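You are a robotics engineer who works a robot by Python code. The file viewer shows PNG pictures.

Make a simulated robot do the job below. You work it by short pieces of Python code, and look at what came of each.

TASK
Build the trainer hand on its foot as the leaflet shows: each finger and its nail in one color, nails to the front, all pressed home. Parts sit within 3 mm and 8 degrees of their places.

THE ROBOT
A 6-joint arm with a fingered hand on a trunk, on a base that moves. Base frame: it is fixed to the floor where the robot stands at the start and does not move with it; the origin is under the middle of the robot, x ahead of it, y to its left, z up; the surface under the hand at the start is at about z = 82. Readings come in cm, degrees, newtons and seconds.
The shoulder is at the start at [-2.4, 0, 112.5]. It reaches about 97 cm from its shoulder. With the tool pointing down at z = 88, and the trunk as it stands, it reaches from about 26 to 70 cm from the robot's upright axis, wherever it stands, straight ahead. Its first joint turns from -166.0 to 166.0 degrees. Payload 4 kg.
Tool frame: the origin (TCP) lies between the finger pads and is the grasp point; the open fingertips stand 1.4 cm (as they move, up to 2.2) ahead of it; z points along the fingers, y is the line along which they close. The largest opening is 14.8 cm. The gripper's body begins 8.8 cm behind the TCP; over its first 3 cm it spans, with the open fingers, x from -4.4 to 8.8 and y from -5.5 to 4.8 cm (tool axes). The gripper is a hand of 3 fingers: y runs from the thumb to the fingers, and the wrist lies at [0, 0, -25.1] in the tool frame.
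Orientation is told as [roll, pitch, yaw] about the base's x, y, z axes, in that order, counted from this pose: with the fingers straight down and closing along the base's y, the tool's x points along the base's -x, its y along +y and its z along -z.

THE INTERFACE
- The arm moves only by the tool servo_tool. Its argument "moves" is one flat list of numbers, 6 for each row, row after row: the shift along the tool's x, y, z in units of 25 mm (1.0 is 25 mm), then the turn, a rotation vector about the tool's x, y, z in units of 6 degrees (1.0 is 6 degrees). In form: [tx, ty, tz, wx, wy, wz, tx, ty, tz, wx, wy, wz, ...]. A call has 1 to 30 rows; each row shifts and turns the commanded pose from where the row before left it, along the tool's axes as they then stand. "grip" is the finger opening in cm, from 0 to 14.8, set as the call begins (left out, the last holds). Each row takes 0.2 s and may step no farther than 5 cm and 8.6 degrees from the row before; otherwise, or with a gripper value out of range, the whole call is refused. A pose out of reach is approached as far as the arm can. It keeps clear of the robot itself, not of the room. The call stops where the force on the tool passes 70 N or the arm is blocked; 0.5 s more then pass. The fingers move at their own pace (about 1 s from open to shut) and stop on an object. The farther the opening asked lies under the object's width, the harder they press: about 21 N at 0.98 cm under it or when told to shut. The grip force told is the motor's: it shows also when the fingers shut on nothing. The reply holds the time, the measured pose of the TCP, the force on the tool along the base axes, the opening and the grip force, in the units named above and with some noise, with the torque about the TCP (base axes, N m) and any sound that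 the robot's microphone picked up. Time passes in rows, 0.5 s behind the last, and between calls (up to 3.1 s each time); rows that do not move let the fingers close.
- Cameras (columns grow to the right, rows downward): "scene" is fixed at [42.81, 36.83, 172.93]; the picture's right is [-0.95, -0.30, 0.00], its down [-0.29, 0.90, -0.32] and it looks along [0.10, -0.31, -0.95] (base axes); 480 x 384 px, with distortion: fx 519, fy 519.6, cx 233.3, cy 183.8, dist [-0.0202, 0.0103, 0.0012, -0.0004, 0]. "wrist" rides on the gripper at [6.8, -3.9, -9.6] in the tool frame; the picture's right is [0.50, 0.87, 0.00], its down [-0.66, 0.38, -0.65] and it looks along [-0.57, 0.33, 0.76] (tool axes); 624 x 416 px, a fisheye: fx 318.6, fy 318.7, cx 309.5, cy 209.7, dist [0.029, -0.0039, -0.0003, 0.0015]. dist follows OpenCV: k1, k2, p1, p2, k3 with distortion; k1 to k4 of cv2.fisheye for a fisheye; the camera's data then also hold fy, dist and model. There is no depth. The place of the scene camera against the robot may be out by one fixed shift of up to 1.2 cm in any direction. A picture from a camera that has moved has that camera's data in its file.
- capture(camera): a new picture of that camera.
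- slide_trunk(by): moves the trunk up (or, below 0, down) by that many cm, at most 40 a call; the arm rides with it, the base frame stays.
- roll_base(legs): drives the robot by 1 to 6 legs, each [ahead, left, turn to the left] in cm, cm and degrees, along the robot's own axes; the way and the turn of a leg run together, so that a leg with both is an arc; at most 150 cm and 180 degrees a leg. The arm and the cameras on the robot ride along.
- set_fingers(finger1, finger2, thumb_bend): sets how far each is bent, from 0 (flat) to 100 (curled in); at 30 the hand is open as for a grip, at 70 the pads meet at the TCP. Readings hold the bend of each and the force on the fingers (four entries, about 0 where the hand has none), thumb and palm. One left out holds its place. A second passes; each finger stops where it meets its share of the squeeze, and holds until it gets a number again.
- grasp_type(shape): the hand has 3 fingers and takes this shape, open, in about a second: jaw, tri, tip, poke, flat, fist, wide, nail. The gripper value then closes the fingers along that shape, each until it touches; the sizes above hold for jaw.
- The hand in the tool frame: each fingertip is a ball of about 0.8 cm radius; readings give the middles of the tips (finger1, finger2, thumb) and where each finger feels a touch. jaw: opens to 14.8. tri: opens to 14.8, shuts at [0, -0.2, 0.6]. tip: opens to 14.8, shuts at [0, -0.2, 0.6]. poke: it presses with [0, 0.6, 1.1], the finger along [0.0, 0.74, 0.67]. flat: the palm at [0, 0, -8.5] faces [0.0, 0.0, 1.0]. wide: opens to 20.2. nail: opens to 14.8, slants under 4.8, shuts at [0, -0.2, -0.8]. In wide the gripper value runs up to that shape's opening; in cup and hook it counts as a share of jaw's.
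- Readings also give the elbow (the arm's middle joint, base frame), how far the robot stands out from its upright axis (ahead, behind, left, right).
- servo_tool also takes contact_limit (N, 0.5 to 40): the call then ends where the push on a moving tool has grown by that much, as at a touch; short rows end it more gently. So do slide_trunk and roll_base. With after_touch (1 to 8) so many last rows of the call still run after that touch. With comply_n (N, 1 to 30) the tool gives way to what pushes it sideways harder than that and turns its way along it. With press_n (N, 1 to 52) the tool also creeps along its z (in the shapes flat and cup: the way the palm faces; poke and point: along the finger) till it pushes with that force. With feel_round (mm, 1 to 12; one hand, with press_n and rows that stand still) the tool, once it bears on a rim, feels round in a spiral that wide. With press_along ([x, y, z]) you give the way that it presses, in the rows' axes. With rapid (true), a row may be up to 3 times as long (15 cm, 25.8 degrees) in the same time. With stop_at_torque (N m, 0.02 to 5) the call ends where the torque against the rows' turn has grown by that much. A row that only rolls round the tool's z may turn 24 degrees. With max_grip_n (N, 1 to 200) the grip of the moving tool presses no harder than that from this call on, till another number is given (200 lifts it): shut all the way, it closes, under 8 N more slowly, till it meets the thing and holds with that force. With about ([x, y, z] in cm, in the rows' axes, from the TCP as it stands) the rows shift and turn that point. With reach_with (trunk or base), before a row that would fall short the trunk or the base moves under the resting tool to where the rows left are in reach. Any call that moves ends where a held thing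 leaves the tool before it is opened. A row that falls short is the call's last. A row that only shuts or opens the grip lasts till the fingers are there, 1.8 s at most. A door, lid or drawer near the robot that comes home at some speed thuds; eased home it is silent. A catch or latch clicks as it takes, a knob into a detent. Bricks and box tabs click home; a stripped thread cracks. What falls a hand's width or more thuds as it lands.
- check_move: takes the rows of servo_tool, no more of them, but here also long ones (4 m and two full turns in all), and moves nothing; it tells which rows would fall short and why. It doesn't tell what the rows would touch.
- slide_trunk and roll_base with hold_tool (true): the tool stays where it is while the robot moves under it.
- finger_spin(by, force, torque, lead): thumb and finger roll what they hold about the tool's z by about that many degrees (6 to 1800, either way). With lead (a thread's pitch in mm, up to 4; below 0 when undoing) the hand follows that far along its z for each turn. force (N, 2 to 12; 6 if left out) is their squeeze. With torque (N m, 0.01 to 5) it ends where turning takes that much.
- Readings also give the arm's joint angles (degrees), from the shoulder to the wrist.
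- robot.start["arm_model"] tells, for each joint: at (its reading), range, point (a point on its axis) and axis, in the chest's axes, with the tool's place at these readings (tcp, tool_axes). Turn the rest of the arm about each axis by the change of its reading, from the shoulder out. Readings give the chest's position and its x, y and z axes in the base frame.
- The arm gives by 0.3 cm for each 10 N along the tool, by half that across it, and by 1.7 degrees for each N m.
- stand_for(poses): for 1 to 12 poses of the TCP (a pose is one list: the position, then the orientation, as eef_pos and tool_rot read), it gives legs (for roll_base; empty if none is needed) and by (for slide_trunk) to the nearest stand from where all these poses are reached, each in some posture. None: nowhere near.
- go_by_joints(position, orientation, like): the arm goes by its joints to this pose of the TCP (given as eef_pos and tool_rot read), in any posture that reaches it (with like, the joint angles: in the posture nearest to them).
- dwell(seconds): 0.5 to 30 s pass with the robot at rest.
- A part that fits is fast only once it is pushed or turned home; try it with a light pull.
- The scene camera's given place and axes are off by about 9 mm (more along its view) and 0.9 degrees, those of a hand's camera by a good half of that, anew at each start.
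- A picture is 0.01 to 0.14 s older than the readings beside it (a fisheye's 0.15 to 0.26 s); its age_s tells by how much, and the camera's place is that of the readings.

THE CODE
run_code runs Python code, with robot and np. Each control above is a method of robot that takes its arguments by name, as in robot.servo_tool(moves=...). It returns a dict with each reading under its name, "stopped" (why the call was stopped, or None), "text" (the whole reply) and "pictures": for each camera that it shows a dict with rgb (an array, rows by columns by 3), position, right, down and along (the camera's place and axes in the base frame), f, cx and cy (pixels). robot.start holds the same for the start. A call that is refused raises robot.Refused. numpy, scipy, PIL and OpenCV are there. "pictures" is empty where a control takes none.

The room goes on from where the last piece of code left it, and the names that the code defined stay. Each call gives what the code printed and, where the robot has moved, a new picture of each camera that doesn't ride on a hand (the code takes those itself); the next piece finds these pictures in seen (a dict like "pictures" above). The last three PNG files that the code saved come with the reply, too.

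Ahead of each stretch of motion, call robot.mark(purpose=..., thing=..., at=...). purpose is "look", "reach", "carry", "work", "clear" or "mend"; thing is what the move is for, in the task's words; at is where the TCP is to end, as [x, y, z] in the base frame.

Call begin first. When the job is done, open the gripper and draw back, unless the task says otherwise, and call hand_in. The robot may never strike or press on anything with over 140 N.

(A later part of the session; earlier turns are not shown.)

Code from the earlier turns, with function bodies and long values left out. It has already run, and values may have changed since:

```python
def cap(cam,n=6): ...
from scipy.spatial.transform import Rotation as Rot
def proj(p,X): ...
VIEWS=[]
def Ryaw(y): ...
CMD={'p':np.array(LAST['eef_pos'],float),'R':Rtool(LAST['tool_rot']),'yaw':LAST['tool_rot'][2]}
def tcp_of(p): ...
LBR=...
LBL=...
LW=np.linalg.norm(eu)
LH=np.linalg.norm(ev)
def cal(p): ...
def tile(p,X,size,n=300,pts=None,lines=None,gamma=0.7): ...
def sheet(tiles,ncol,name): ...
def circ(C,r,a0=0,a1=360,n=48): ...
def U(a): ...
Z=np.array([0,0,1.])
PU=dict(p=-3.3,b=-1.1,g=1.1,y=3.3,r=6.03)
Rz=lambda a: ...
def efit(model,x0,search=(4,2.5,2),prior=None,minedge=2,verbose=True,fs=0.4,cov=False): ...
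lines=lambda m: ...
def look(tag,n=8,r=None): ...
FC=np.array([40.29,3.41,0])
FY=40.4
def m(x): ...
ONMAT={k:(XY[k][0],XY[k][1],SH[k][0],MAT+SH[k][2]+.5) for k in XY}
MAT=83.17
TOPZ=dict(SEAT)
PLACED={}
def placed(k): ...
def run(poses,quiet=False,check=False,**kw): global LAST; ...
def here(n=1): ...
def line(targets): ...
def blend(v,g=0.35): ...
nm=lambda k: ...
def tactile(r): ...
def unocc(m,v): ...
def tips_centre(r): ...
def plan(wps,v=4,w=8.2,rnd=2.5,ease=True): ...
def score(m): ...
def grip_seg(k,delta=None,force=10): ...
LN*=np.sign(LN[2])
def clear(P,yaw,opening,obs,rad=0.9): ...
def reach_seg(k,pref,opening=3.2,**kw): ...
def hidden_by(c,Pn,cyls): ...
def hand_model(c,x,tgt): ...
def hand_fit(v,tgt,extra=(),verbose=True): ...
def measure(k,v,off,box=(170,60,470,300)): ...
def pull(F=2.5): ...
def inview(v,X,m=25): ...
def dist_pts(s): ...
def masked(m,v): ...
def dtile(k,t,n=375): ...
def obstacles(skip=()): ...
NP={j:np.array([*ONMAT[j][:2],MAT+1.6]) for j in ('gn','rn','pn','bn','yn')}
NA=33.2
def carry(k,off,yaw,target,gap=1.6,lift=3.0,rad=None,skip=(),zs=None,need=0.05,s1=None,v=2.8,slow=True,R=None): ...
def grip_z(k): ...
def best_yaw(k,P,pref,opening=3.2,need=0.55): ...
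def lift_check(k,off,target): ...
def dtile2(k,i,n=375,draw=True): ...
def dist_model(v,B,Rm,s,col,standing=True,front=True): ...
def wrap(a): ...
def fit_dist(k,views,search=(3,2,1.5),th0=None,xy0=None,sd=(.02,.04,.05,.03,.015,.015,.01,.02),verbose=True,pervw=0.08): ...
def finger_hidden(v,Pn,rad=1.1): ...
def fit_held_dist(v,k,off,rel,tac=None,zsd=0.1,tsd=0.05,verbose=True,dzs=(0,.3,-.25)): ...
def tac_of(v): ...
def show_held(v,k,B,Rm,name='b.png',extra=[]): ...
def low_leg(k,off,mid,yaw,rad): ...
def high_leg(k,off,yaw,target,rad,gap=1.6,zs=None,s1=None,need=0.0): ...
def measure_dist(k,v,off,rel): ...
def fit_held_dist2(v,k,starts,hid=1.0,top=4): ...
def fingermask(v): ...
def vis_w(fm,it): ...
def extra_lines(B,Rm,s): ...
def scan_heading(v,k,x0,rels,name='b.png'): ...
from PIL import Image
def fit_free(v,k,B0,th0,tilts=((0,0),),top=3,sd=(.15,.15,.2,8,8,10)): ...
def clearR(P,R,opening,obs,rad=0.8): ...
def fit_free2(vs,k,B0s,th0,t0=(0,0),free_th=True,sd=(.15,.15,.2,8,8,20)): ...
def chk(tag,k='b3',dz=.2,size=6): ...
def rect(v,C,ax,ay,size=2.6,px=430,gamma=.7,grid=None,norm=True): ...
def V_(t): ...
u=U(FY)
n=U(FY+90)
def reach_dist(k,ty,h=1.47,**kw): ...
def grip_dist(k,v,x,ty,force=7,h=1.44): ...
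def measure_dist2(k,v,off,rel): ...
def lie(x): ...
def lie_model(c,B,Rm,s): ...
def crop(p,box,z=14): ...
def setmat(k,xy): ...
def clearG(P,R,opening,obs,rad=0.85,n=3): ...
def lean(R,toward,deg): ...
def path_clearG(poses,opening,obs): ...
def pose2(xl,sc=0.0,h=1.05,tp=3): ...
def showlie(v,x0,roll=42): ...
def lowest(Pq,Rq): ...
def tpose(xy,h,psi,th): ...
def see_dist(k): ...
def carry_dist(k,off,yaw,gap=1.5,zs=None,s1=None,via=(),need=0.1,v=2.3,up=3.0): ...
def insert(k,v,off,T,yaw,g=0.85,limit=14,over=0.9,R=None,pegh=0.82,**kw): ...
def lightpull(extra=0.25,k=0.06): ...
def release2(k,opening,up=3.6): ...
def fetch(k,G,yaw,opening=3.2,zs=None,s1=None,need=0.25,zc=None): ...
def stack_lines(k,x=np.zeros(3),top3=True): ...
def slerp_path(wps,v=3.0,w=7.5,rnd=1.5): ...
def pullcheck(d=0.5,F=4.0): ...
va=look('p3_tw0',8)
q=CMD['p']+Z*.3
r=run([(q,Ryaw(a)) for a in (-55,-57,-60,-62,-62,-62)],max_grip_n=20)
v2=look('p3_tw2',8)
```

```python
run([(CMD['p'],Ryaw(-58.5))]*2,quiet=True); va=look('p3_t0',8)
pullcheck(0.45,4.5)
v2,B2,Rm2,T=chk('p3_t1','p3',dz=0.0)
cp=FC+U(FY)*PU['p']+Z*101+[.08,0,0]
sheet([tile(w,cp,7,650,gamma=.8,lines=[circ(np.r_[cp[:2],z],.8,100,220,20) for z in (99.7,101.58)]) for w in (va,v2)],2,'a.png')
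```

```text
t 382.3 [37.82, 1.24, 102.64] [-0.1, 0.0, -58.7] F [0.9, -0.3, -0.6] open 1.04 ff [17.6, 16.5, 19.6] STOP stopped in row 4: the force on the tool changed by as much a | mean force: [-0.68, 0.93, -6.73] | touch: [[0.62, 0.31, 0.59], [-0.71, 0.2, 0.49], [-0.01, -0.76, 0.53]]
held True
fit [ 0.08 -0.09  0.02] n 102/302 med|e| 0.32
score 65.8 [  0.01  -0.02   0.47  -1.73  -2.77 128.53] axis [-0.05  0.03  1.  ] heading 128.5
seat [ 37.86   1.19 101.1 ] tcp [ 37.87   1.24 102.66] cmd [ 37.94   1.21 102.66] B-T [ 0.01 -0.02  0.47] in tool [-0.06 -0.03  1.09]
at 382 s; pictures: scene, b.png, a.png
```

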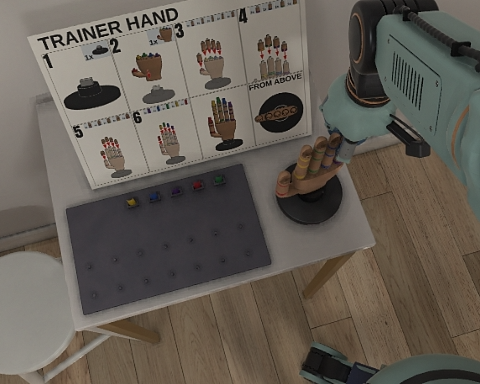

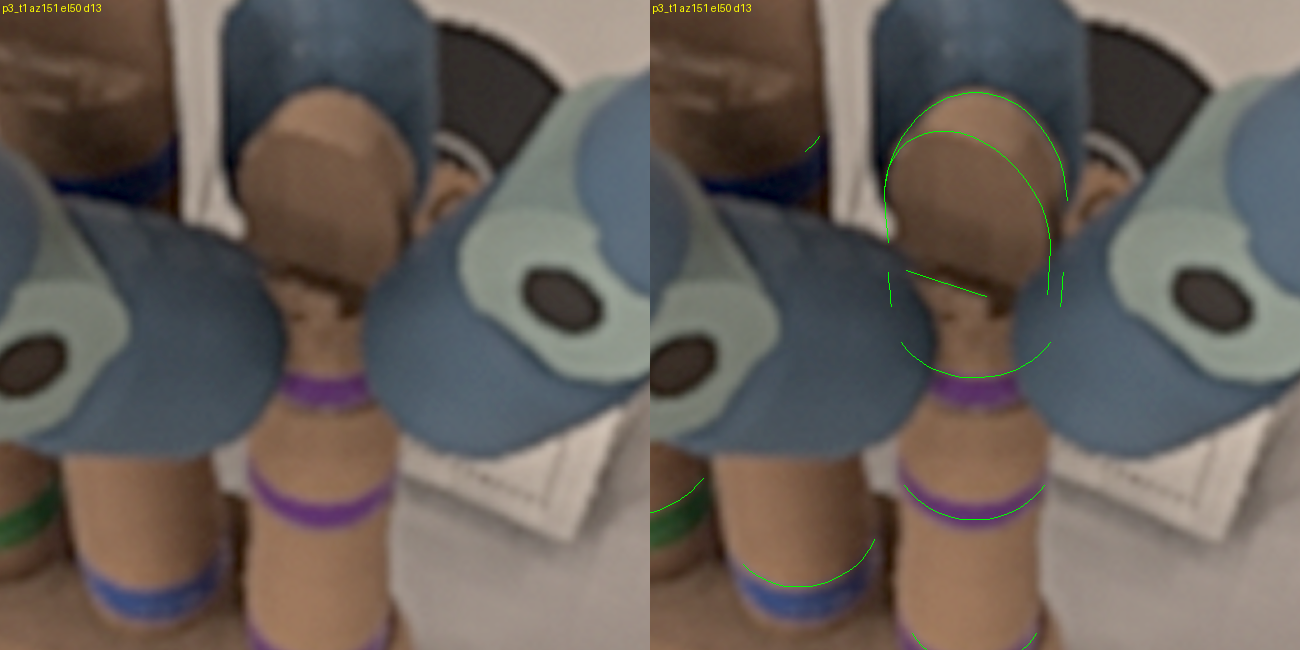

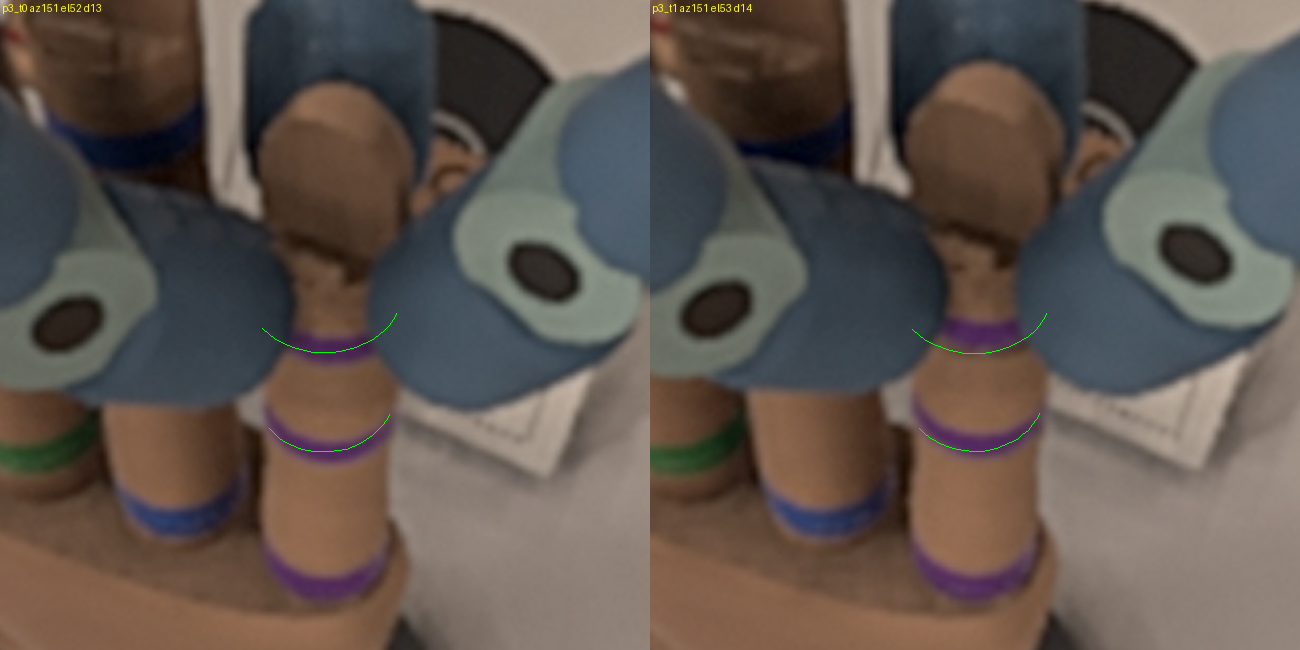

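```python
q=CMD['p']+[-0.05,0.03,0]; Rq=Ryaw(-57)
r=run(line([(q-Z*.3,Rq,0.3),(q-Z*1.7,Rq,0.28)]),contact_limit=16)
v2,B2,Rm2,T=chk('p3_in2','p3',dz=0.0)
top=np.r_[CMD['p'][:2]-U(FY)[:2]*.15,108.9]; robot.mark(purpose='clear',thing=nm('p3'),at=top.tolist())
p=np.r_[CMD['p'][:2],tcp_of(v2)[0][2]]
r=run([(p,Ryaw(-55)),(p,Ryaw(-52))]+line([(p+Z*0.8,Ryaw(-50),2.7)])+[(p+Z*2,Ryaw(-50)),(p+Z*3.4,Ryaw(-50))]+[(p+Z*3.4,Ryaw(-50))]*2,grip=2.7)
v2,B2,Rm2,T=chk('p3_done','p3',dz=0.0,size=10)
sheet([rect(v2,np.r_[37.87,1.3,101.08+1.5],-u,-n,size=3.2,grid=.4,px=650,gamma=.8),tile(v2,np.r_[39.3,2.4,102.5],12,650)],2,'a.png')
```

```text
t 384.5 [37.71, 1.32, 101.84] [-0.2, 0.0, -57.3] F [-0.6, 0.6, 3.1] open 1.22 ff [16.5, 20.0, 19.2] STOP stopped in row 7: the force on the tool changed by as much a | touch: [[0.59, 0.22, 0.36], [-0.67, 0.26, 0.25], [-0.13, -0.7, 0.42]]
fit [ 0.09 -0.04  0.03] n 113/302 med|e| 0.35
score 63.4 [ -0.02   0.01   0.11  -0.71  -1.21 130.55] axis [-0.02  0.01  1.  ] heading 130.5
seat [ 37.86   1.23 101.11] tcp [ 37.75   1.35 101.84] cmd [ 37.89   1.24 101.84] B-T [-0.02  0.01  0.11] in tool [-0.14  0.02  0.62]
t 386.7 [37.81, 1.28, 105.11] [-0.2, -0.1, -50.5] F [0.4, -0.4, 0.2] open 2.56 ff [0.0, 0.1, 0.0]  | mean force: [0.41, -0.03, 0.01]
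fit [ 0.18 -0.07 -0.02] n 106/302 med|e| 0.34
score 86.8 [  0.06   0.03  -0.04   0.68  -2.53 130.62] axis [-0.04 -0.01  1.  ] heading 130.6
seat [ 37.95   1.2  101.06] tcp [ 37.81   1.33 105.07] cmd [ 37.89   1.24 105.24] B-T [ 0.06  0.03 -0.04] in tool [-0.2   0.11  4.06]
at 387 s; pictures: scene, b.png, a.png
```

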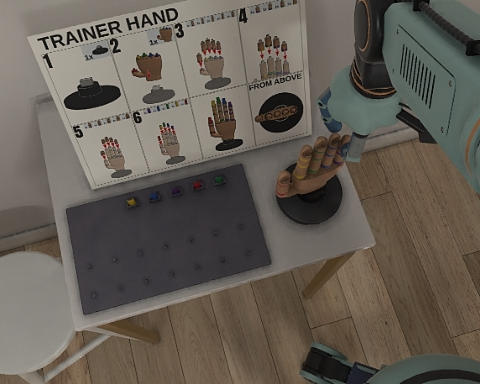

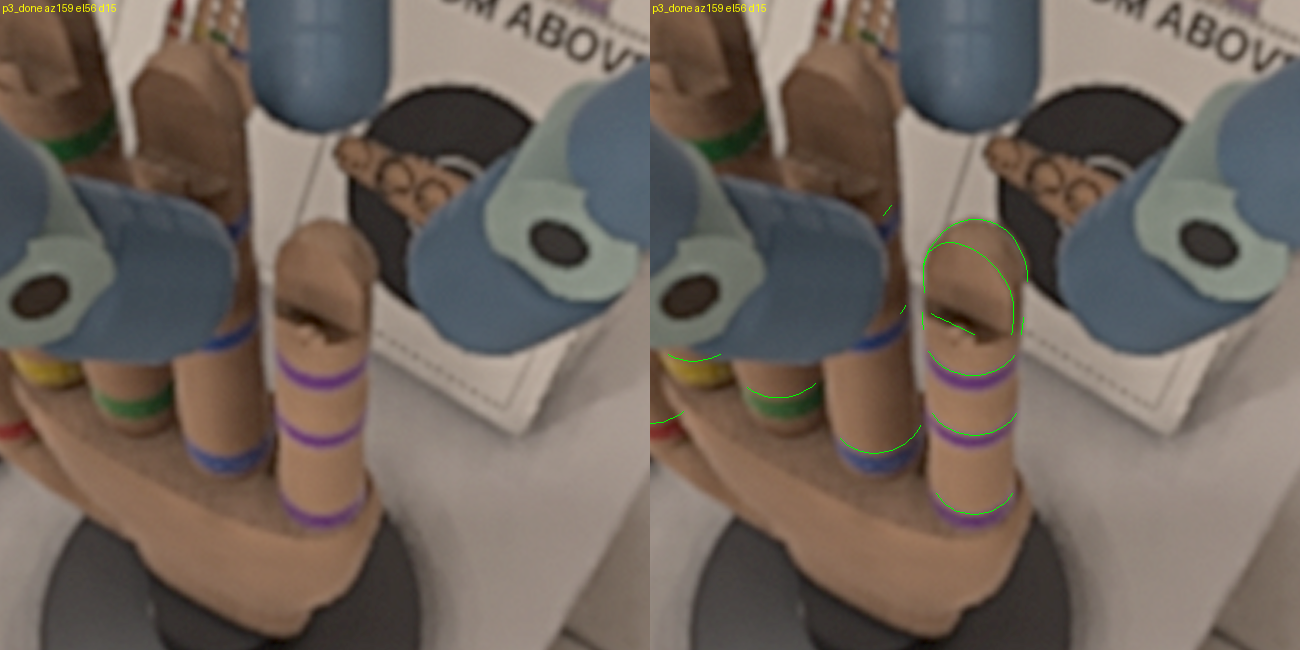

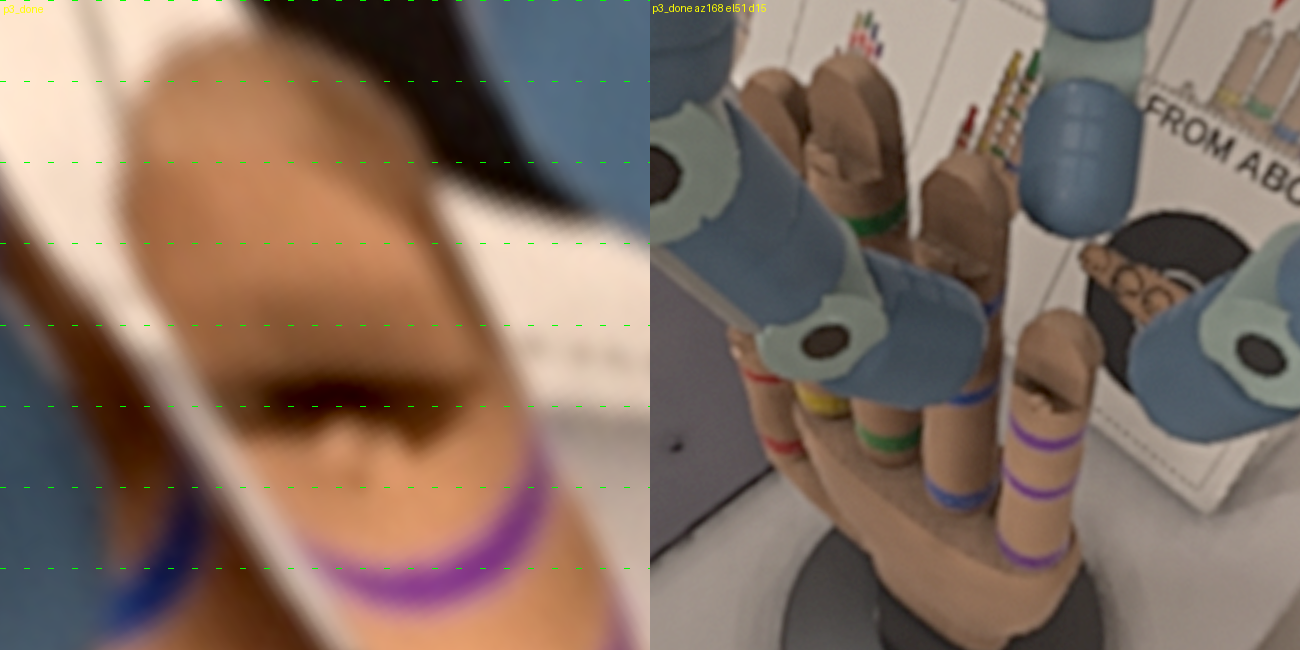

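```python
placed('p3'); ONMAT.pop('p3t',None); print(TOPZ,PLACED,NP,NA)
c_=[]
for w in VIEWS:
    if w['tag'] in('start','stop','base'): continue
    cc=cal(w)
    for k,q in NP.items():
        p=np.r_[q[:2],MAT+1.8]; dd=p-cc['position']; uv=proj(cc,p[None])[0]
        if 25<uv[0]<600 and 25<uv[1]<390 and dd@cc['along']>0 and not finger_hidden(w,np.array([p,p+Z,p-Z])).any(): c_.append((np.linalg.norm(dd),k,w,np.degrees(np.arctan2(-dd[1],-dd[0]))))
c_.sort(key=lambda t:t[0]); print([(round(d,1),k,w['tag'],round(az)) for d,k,w,az in c_[:40]])
seen_=set(); ts=[]
for d,k,w,az in c_:
    key=(k,round(az/25),w['tag'][:2])
    if key in seen_: continue
    seen_.add(key); ts.append(tile(w,np.r_[NP[k][:2],MAT+1.6],4.5,380,gamma=.7))
    if len(ts)==16: break
sheet(ts,4,'a.png')
```

```text
{'p': np.float64(104.08034867780975), 'b': np.float64(106.2), 'g': np.float64(107.0036039615301), 'y': np.float64(105.80546955731941), 'r': np.float64(98.08441422498854)} {'p1': 96.0, 'b1': 96.53, 'g1': 96.93, 'y1': 96.53, 'r1': 91.65, 'g2': 101.38, 'y2': np.float64(100.5339111643491), 'b2': np.float64(100.64208214009682), 'p2': 99.17, 'g3': np.float64(103.99149529968125), 'b3': 103.22, 'r3': np.float64(95.05010181404384), 'y3': np.float64(102.83187244487725), 'p3': np.float64(101.08474959974703)} {'gn': array([56.45,  6.35, 84.77]), 'rn': array([59.8 ,  8.54, 84.77]), 'pn': array([63.15, 10.73, 84.77]), 'bn': array([66.5 , 12.92, 84.77]), 'yn': array([69.85, 15.11, 84.77])} 33.2
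[(np.float64(14.1), 'yn', 'p3_pre', 138), (np.float64(14.5), 'pn', 'p3_grip', 97), (np.float64(14.5), 'pn', 'p3_grip', 97), (np.float64(14.8), 'pn', 'p3_pre', 96), (np.float64(15.4), 'bn', 'b2_grip', 137), (np.float64(15.4), 'bn', 'b2_pre2', 137), (np.float64(15.8), 'bn', 'r3_grip', 108), (np.float64(16.0), 'rn', 'b2_grip', 99), (np.float64(16.0), 'rn', 'b2_pre2', 99), (np.float64(16.4), 'bn', 'r3_pre', 107), (np.float64(17.0), 'yn', 'b2_pre', 79), (np.float64(17.2), 'rn', 'b2_lift', 100), (np.float64(17.3), 'yn', 'b2_grip', 80), (np.float64(17.5), 'gn', 'g2_grip', 120), (np.float64(17.5), 'pn', 'r3_down', 120), (np.float64(17.6), 'bn', 'palm_grip', 119), (np.float64(17.7), 'pn', 'r3_stand', 120), (np.float64(17.7), 'bn', 'palm_pre', 119), (np.float64(17.7), 'rn', 'y3_pre', 146), (np.float64(17.7), 'gn', 'g2_pre', 121), (np.float64(17.7), 'gn', 'b2_grip', 85), (np.float64(17.7), 'gn', 'b2_pre2', 85), (np.float64(17.9), 'yn', 'b2_lift', 155), (np.float64(18.0), 'pn', 'r3_tilt', 120), (np.float64(18.1), 'rn', 'y3_grip', 146), (np.float64(18.1), 'pn', 'palm_grip', 91), (np.float64(18.1), 'gn', 'r3_pinch2', 121), (np.float64(18.2), 'rn', 'r3_down', 106), (np.float64(18.2), 'gn', 'r3_pinch', 121), (np.float64(18.2), 'gn', 'r3_lie4', 121), (np.float64(18.2), 'gn', 'r3_lie5', 121), (np.float64(18.2), 'pn', 'palm_pre', 91), (np.float64(18.3), 'gn', 'r3_pinch3', 120), (np.float64(18.3), 'rn', 'r3_stand', 106), (np.float64(18.6), 'rn', 'r3_tilt', 106), (np.float64(18.7), 'gn', 'b2_lift', 86), (np.float64(18.9), 'yn', 'r3_down', 147), (np.float64(18.9), 'pn', 'g2_grip', 150), (np.float64(19.0), 'yn', 'r3_stand', 148), (np.float64(19.2), 'pn', 'g2_pre', 150)]
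at 387 s; pictures: a.png
```

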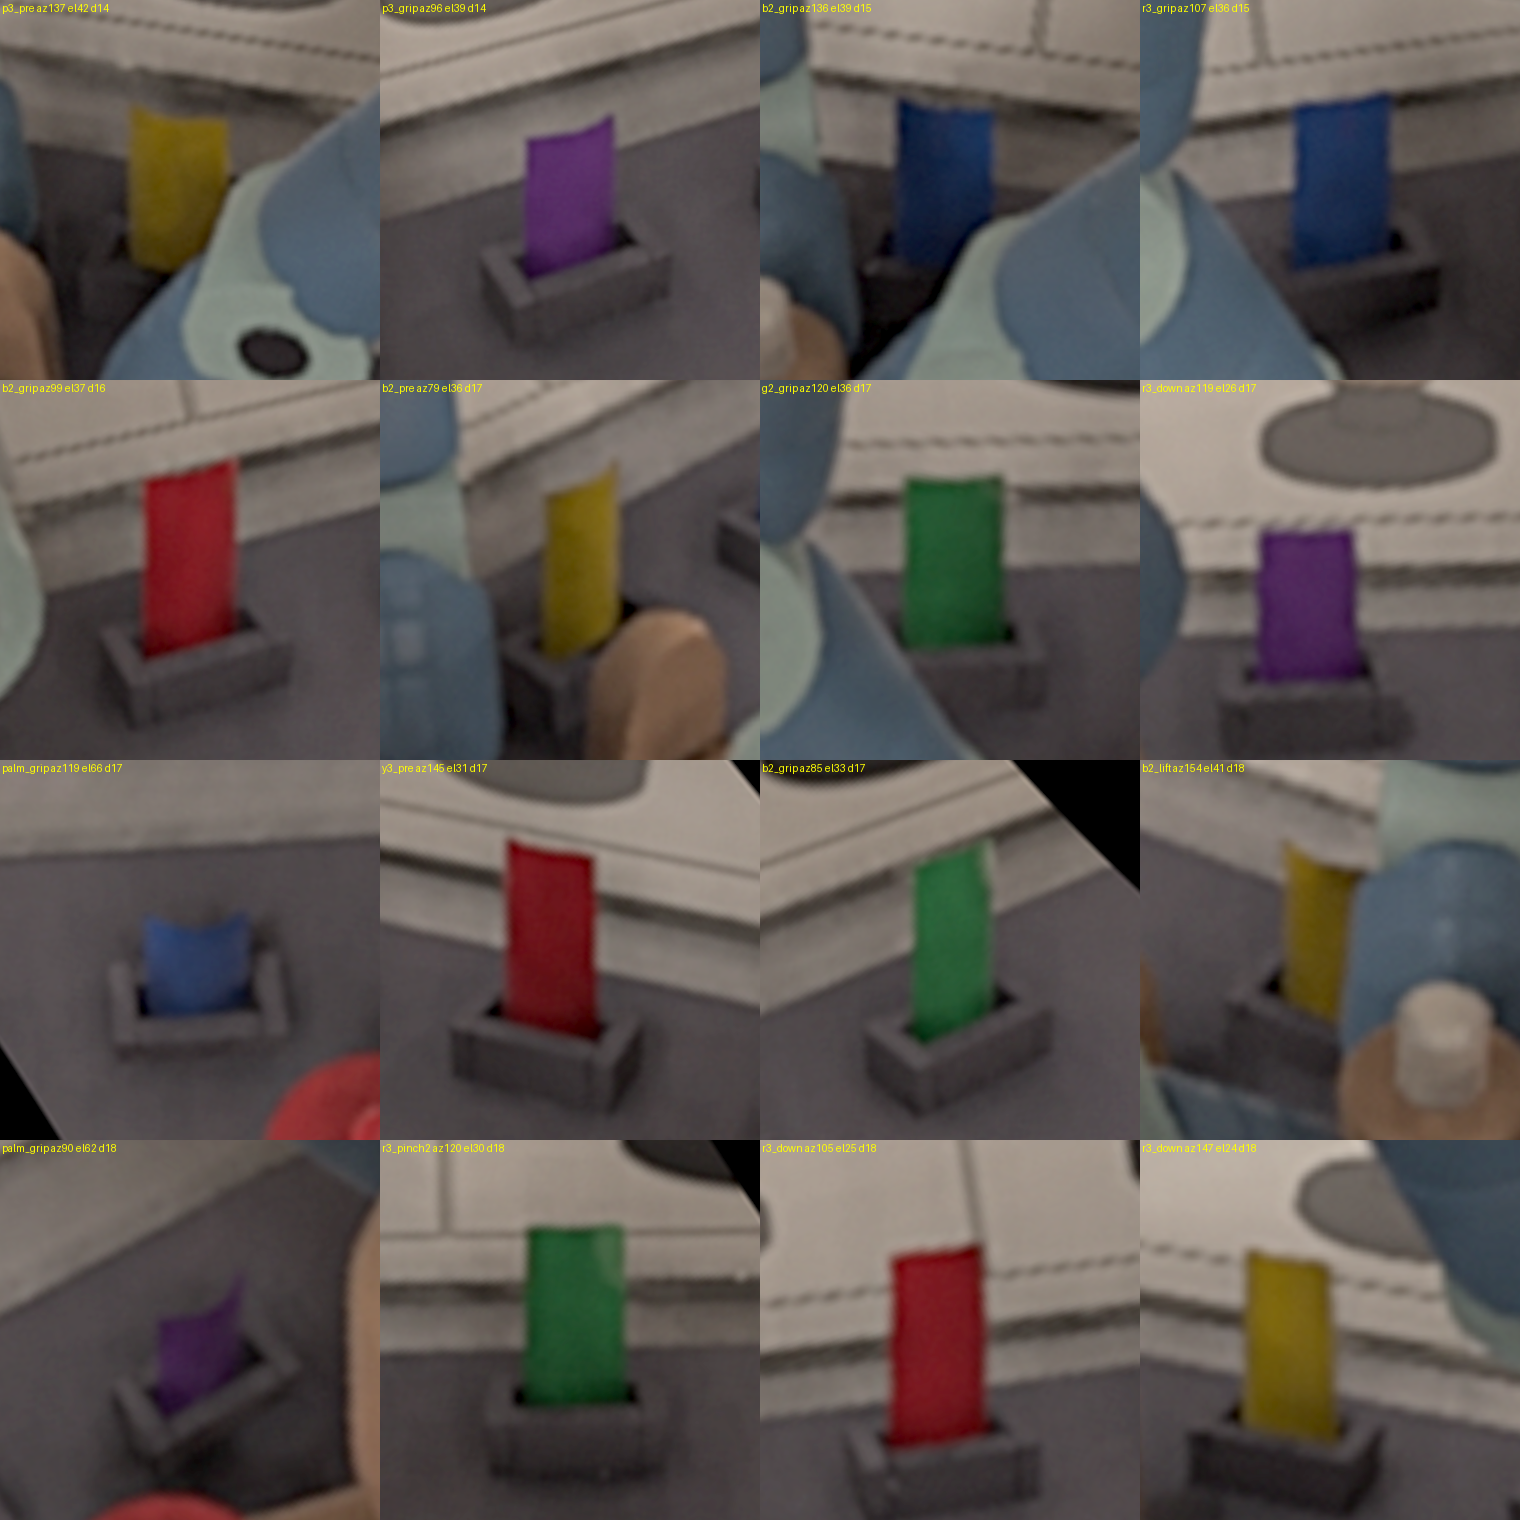

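```python
def nail_pts(w,sg,n=11):
    """plate's section: x = toward the convex face, apex at x=0"""
    y=np.linspace(-w/2,w/2,n); return np.stack([-sg*(2*y/w)**2,y,np.zeros(n)],1)
def nail_model(c,B,Rm,w,sg,H,col,lo=0.9,bottom=False,hi=None):
    S=nail_pts(w,sg); T=lambda L:np.asarray(L,float)@Rm.T+B; mid=T([-sg/2,0,H/2]); hi=H if hi is None else hi
    e=Rm.T@(c['position']-mid); a=np.cross([0,0,1],e); a/=np.linalg.norm(a); S2=nail_pts(w,sg,41); d=S2@a; wt=lambda s:np.exp(s*(d-(d.max() if s>0 else d.min()))/.004)
    eL=(wt(1)@S2)/wt(1).sum(); eR=(wt(-1)@S2)/wt(-1).sum()
    o=[(c,T(np.linspace(eL+Z*lo,eL+Z*(hi-.12),12)),mid,col,1.0),(c,T(np.linspace(eR+Z*lo,eR+Z*(hi-.12),12)),mid,col,1.0),(c,T(S[1:-1]*[1,1,1]+Z*H),mid,col,1.5)]
    if bottom: o.append((c,T(S[1:-1]),mid,col,1.5))
    return o
NS={}
for k in ('gn','rn','pn','bn','yn'):
    vs=[]; keys=set()
    for d,kk,w,az in c_:
        if kk==k and d<21 and w['tag'] not in keys and w['tag'][:5]!='r3_ti' and w['tag'] not in('r3_down','r3_stand'): vs.append(w); keys.add(w['tag'])
    vs=vs[:10]; cs=[cal(w) for w in vs]; n_=len(vs)
    def un(x): return np.r_[x[:2],MAT],Rz(x[2])@Rot.from_euler('xy',x[3:5],degrees=True).as_matrix()
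    def M(x,W=None):
        B,Rm=un(x); o=[it for i,c in enumerate(cs) for it in nail_model(c,B+x[8+3*i:11+3*i],Rm,x[5],x[6],x[7],k[0])]
        return o if W is None else [it[:4]+(q,) for it,q in zip(o,W)]
    best=None
    for H0 in (2.6,3.0,3.4):
        x0=np.r_[NP[k][:2],123.2,0,0,1.15,.2,H0,np.zeros(3*n_)]; V={id(c):w for c,w in zip(cs,vs)}
        W=[it[4]*~finger_hidden(V[id(it[0])],it[1]) for it in M(x0)]
        x=efit(lambda x:M(x,W),x0,search=(6,4,2.5,1.5),prior=lambda x:np.r_[x[8:]/.1*.5,(x[2]-123.2)/10,x[3:5]/10],minedge=1.2,verbose=False); sc=score(M(x,W))
        if best is None or sc>best[0]: best=(sc,x)
    sc,x=best; NS[k]=x[:8].copy(); print(k,n_,'score %.0f'%sc,x[:8],'view sd',x[8:].reshape(-1,3).std(0))
    if k=='rn':
        Mx=M(x); sheet([tile(w,np.r_[NP[k][:2],MAT+1.8],4.5,380,lines=[it[1] for it in Mx[3*i:3*i+3]]) for i,w in enumerate(vs[:8])],4,'a.png')
lu=(LBR-LBL)/np.linalg.norm(LBR-LBL); lv=np.cross(LN,lu); lv*=np.sign(lv[2]); print(LW,LH)
w=V_('r3_drop'); sheet([rect(V_('b3_test'),LBL+lu*LW*.625+lv*LH*.24,lu,lv,size=14,px=650,norm=False,gamma=.9),rect(V_('r3_stand'),LBL+lu*LW*.375+lv*LH*.24,lu,lv,size=14,px=650,norm=False,gamma=.9),rect(V_('r3_drop'),LBL+lu*LW*.625+lv*LH*.24,lu,lv,size=14,px=650,norm=False,gamma=.9),rect(V_('g3_hover'),LBL+lu*LW*.875+lv*LH*.24,lu,lv,size=14,px=650,norm=False,gamma=.9)],2,'b.png')
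```

```text
gn 10 score 289 [ 56.32   6.51 124.57   0.19   0.48   1.16   0.15   3.04] view sd [0.04 0.04 0.05]
rn 10 score 324 [ 59.57   8.88 122.78  -0.01  -1.33   1.12   0.12   3.2 ] view sd [0.06 0.06 0.07]
pn 10 score 306 [ 63.03  10.95 121.7   -0.36   0.68   1.13   0.15   2.64] view sd [0.04 0.04 0.04]
bn 8 score 134 [ 66.28  13.2  121.64   0.12  -0.58   1.18   0.16   3.01] view sd [0.05 0.03 0.02]
yn 7 score 159 [ 69.59  15.55 123.68   0.09  -0.74   1.14   0.26   3.1 ] view sd [0.03 0.06 0.06]
42.156439055514056 29.854544670615738
at 387 s; pictures: a.png, b.png
```

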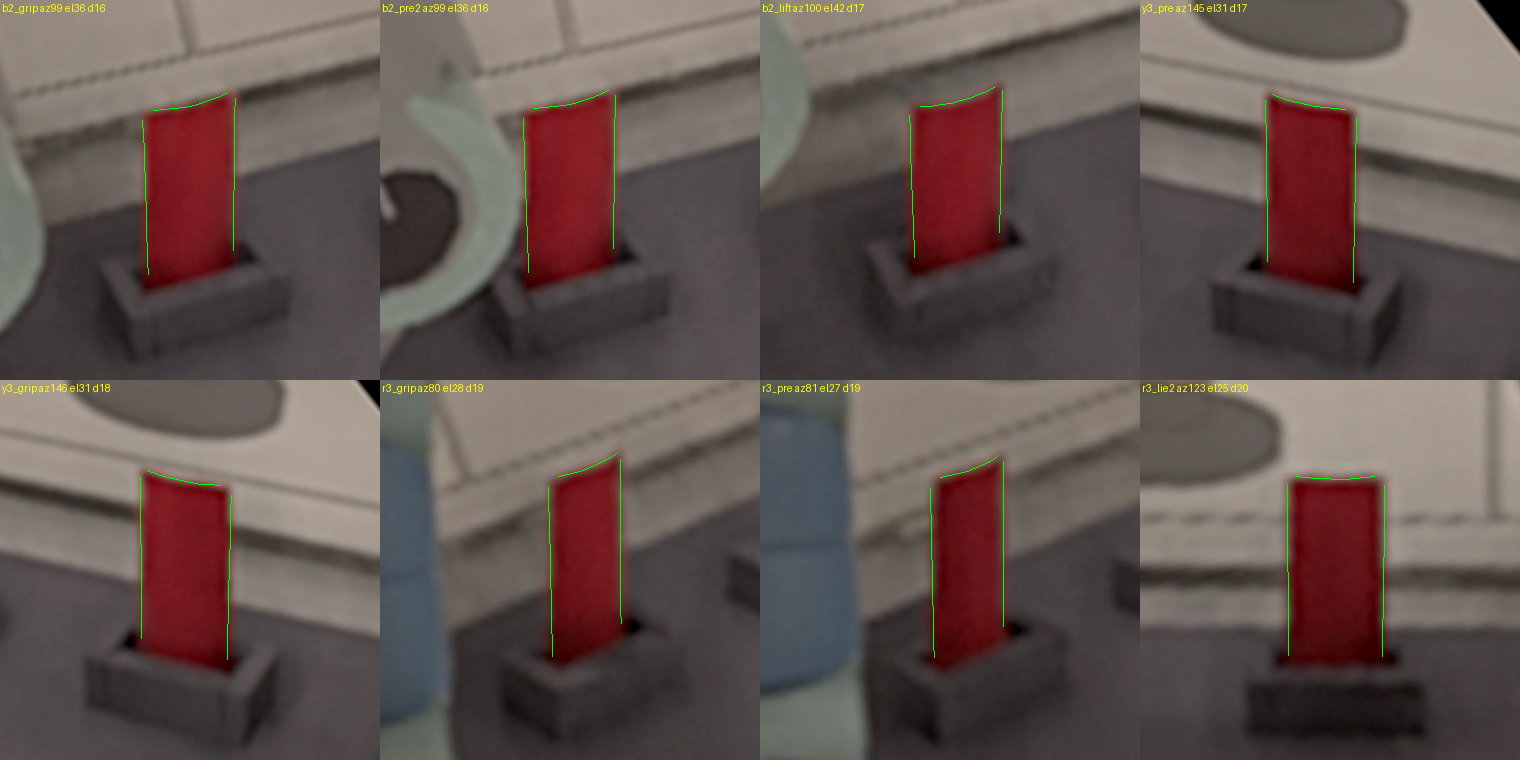

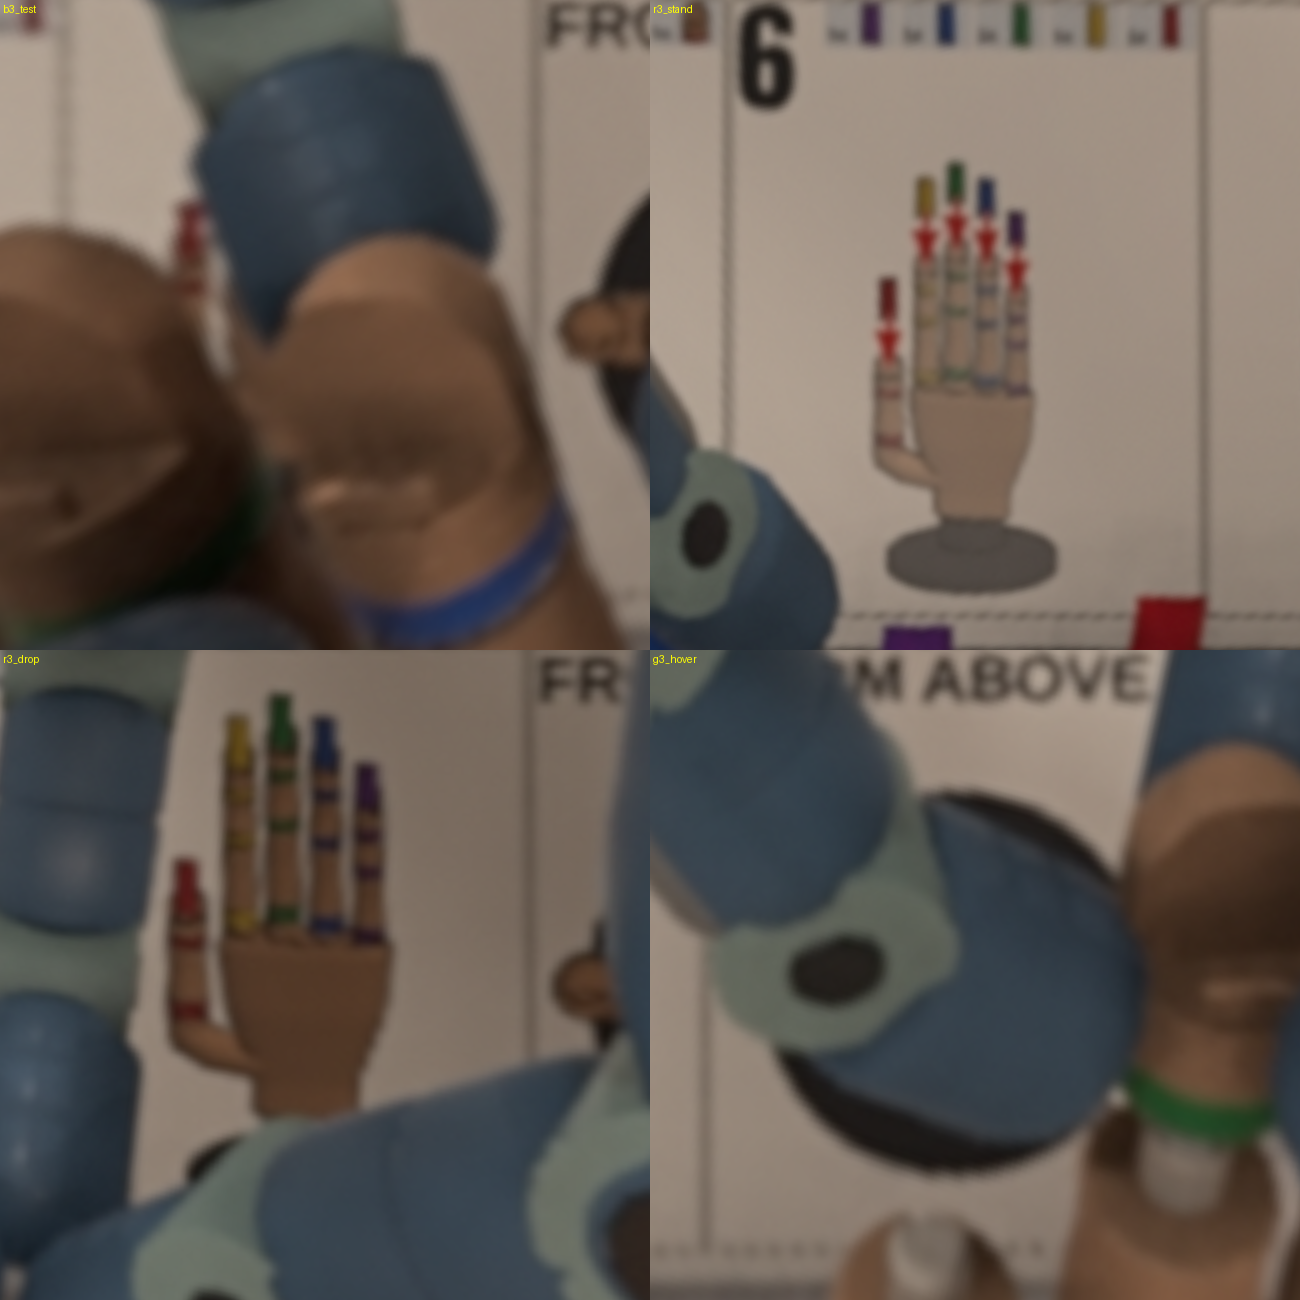

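```python
for k in NS: NS[k][5]=1.13; NS[k][6]=0.18
NAME=dict(r='red',y='yellow',g='green',b='blue',p='purple'); print(nm('rn'))
for k in NS:
    x=NS[k]; a=U(x[2]-90)
    for j,s in (('a',.3),('b',-.3)): q=x[:2]+a[:2]*s-U(x[2])[:2]*.1; ONMAT[k+j]=(q[0],q[1],.3,MAT+x[7])
    ONMAT[k+'h']=(x[0],x[1],1.0,MAT+.7)
def nail_grasp(k,x,dg,side):
    """side +1: third finger toward the thumb end of the row (YA), -1: the other way (YB)"""
    hd=x[2]; yaw=hd-240 if side>0 else hd-180; a=U(hd-90)*side
    Rm=Rz(hd)@Rot.from_euler('xy',x[3:5],degrees=True).as_matrix(); C=np.r_[x[:2],MAT]+Rm@[-.05,0,x[7]-dg]
    return C+a*0.46+Z*0.62,yaw
def see_nail(k,tag='_pre',v=None,show=True):
    if v is None: v=look(k+tag,8); blend(v)
    c=cal(v); x0=NS[k].copy(); fm=fingermask(v)
    un=lambda x:(np.r_[x[:2],MAT],Rz(x[2])@Rot.from_euler('xy',x0[3:5],degrees=True).as_matrix())
    x=x0[:3].copy()
    for sr in ((8,5),(3,1.5)):
        W=[it[4]*vis_w(fm,it) for it in nail_model(c,*un(x),*x0[5:8],k[0])]
        M=lambda x:[it[:4]+(q,) for it,q in zip(nail_model(c,*un(x),*x0[5:8],k[0]),W)]
        x=efit(M,x,search=sr,prior=lambda x:np.r_[(x[:2]-x0[:2])/.5,(x[2]-x0[2])/2],minedge=1.2,verbose=False)
    print(k,'seen',x,'change',x-x0[:3],'score %.0f of %.0f'%(score(M(x)),sum(q.sum() for q in W)))
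    B,Rm=un(x)
    if show: sheet([tile(v,B+Z*2,5,650),tile(v,B+Z*2,5,650,lines=lines(nail_model(c,B,Rm,*x0[5:8],k[0])))],2,'a.png')
    return v,np.r_[x,x0[3:]]
G,yp=nail_grasp('rn',NS['rn'],0.6,1); print(G,yp,clearG(G,Ryaw(yp),2.2,obstacles(skip=('rn',))))
p=CMD['p'].copy()
poses,y=plan([(np.r_[p[:2]-U(FY)[:2]*.2,109.3],-50),(np.r_[p[:2]+(G-p)[:2]*.55,109.3],-75),(np.r_[G[:2],91.5],yp),(G,yp)],3.8,8,2)
print(path_clearG(poses,2.2,obstacles(skip=('rn',))),len(poses),[clearG(q,Q,2.2,obstacles(skip=('rn',)),n=1)[0] for q,Q in poses])
```

```text
red nail
[60.01  9.04 86.39] -117.22254610176658 [('pnb', 0.11), ('pna', 0.62), ('pnh', 1.23)]
('pnb', 0.11) 15 [('Fb', 0.35), ('Tb', 1.23), ('Tg', 0.9), ('Tg', 1.45), ('Ty', 3.19), ('Ty', 4.74), ('Ty', 4.14), ('Fy', 4.36), ('Tr', 6.28), ('Fr', 6.43), ('gna', 5.93), ('pnb', 3.5), ('pnb', 1.59), ('pnb', 0.56), ('pnb', 0.11)]
at 387 s; pictures: none, as the robot has not moved
```

```python
print([v['tag'] for v in VIEWS])
s=cap('scene',8); Image.fromarray(s['rgb']).resize((1200,960),Image.BICUBIC).save('a.png')
v=look('now',8); Image.fromarray(v['rgb']).resize((1248,832),Image.BICUBIC).save('b.png')
print(ONMAT)
```

```text
['start', 'stop', 'base', 'in1', 'in2', 'in3', 'in3b', 'in3c', 'palm_pre', 'palm_grip', 'palm_hover', 'palm_pressed', 'p1_pre', 'p1_grip', 'p1_hover', 'p1_pressed', 'b1_pre', 'b1_pre2', 'b1_grip', 'b1_hover', 'g1_pre', 'g1_grip', 'g1_hover', 'g1_in', 'y1_pre', 'y1_grip', 'y1_hover', 'y1_in', 'y1_home', 'r1_pre', 'r1_grip', 'r1_hover', 'g2_pre', 'g2_grip', 'g2_hover', 'y2_pre', 'y2_grip', 'y2_hover', 'b2_pre', 'b2_grip', 'b2_hover', 'drop', 'b2_pre2', 'b2_grip', 'b2_lift', 'b2_hover', 'b2_in', 'p2_pre', 'p2_grip', 'p2_lift', 'p2_hover', 'p2_in', 'b3_pre', 'b3_grip', 'b3_lift', 'b3_mid', 'b3_hover', 'b3_on', 'b3_on',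 'b3_now', 'b3_press', 'b3_press2', 'b3_free', 'b3_level', 'b3_regrip', 'b3_in', 'b3_in2', 'b3_pull', 'b3_pull2', 'b3_pull3', 'b3_pull4', 'b3_set', 'b3_set2', 'b3_set3', 'b3_set4', 'b3_level2', 'b3_in3', 'b3_pull5', 'b3_pull6', 'b3_done', 'r3_pre', 'r3_grip', 'r3_drop', 'r3_lie', 'r3_lie2', 'r3_endgrip', 'r3_moved', 'r3_lie3', 'r3_lie4', 'r3_lie5', 'r3_pinch', 'r3_pinch2', 'r3_pinch3', 'r3_tilt', 'r3_down', 'r3_stand', 'r3_pre', 'r3_grip', 'r3_hover', 'r3_in', 'r3_pull', 'r3_done', 'g3_pre', 'g3_grip', 'g3_hover', 'g3_in', 'g3_pull', 'g3_done', 'b3_test', 'b3_hard', 'b3_hard2', 'b3_t0', 'b3_t1', 'b3_done2', 'b3_tw0', 'b3_tw1', 'b3_done3', 'r3_test', 'r3_test2', 'y3_pre', 'y3_grip', 'y3_hover', 'y3_in', 'y3_pull', 'y3_in2', 'y3_pull2', 'y3_t0', 'y3_t1', 'y3_done', 'p3_pre', 'p3_grip', 'p3_grip', 'p3_hover', 'p3_in', 'p3_free', 'p3_tw0', 'p3_tw1', 'p3_tw2', 'p3_t0', 'p3_t1', 'p3_in2', 'p3_done']
{'gna': (np.float64(56.6241695497602), np.float64(6.599730972393351), 0.3, np.float64(86.21423878673271)), 'gnb': (np.float64(56.130083337092984), np.float64(6.259321198073973), 0.3, np.float64(86.21423878673271)), 'gnh': (np.float64(56.320391481040026), np.float64(6.511873787344864), 1.0, 83.87), 'rna': (np.float64(59.874682363221545), np.float64(8.958951481965705), 0.3, np.float64(86.37373720112812)), 'rnb': (np.float64(59.370214541660665), np.float64(8.634125040601052), 0.3, np.float64(86.37373720112812)), 'rnh': (np.float64(59.568310712213666), np.float64(8.880616231543526), 1.0, 83.87), 'pna': (np.float64(63.33470232964234), np.float64(11.020149210414871), 0.3, np.float64(85.8053965130018)), 'pnb': (np.float64(62.82422164031202), np.float64(10.704856543483281), 0.3, np.float64(85.8053965130018)), 'pnh': (np.float64(63.026913207155246), np.float64(10.947582991837464), 1.0, 83.87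), 'bna': (np.float64(66.58903218481525), np.float64(13.270560823469564), 0.3, np.float64(86.18289704002767)), 'bnb': (np.float64(66.07821544134178), np.float64(12.9558129011775), 0.3, np.float64(86.18289704002767)), 'bnh': (np.float64(66.28116582602983), np.float64(13.198322986235775), 1.0, 83.87), 'yna': (np.float64(69.89876167427997), np.float64(15.634486980070964), 0.3, np.float64(86.265096378795)), 'ynb': (np.float64(69.3994719324175), np.float64(15.301756227553387), 0.3, np.float64(86.265096378795)), 'ynh': (np.float64(69.59366167792913), np.float64(15.551336560789252), 1.0, 83.87), 'P1': (np.float64(50.102409475007505), np.float64(13.180830289410302), 0.3, 83.64), 'P2': (np.float64(54.88424031031821), np.float64(22.359471040090117), 0.3, 83.64), 'P3': (np.float64(58.69224061663367), np.float64(24.810758139358715), 0.3, 83.64), 'P4': (np.float64(62.48692088420244), np.float64(27.305197450777168), 0.3, 83.64), 'P5': (np.float64(66.27316201173592), np.float64(29.791271783519306), 0.3, 83.64), 'P6': (np.float64(68.95643305335904), np.float64(25.5388938357427), 0.3, 83.64), 'P7': (np.float64(70.11244252613498), np.float64(32.29180063450847), 0.3, 83.64), 'Q0': (72.68, 27.93, 0.3, 83.64), 'Q1': (72.15, 20.38, 0.3, 83.64), 'Q4': (53.85, 15.73, 0.3, 83.64), 'Q5': (51.12, 19.88, 0.3, 83.64), 'Q6': (47.32, 17.43, 0.3, 83.64), 'R0': (np.float64(61.392950631719714), np.float64(20.625233538556937), 0.3, 83.64), 'R1': (np.float64(57.50042064015072), np.float64(18.196233272665182), 0.3, 83.64), 'R2': (np.float64(65.15839657034215), np.float64(23.164360345675234), 0.3, 83.64)}
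at 387 s; pictures: a.png, b.png
```

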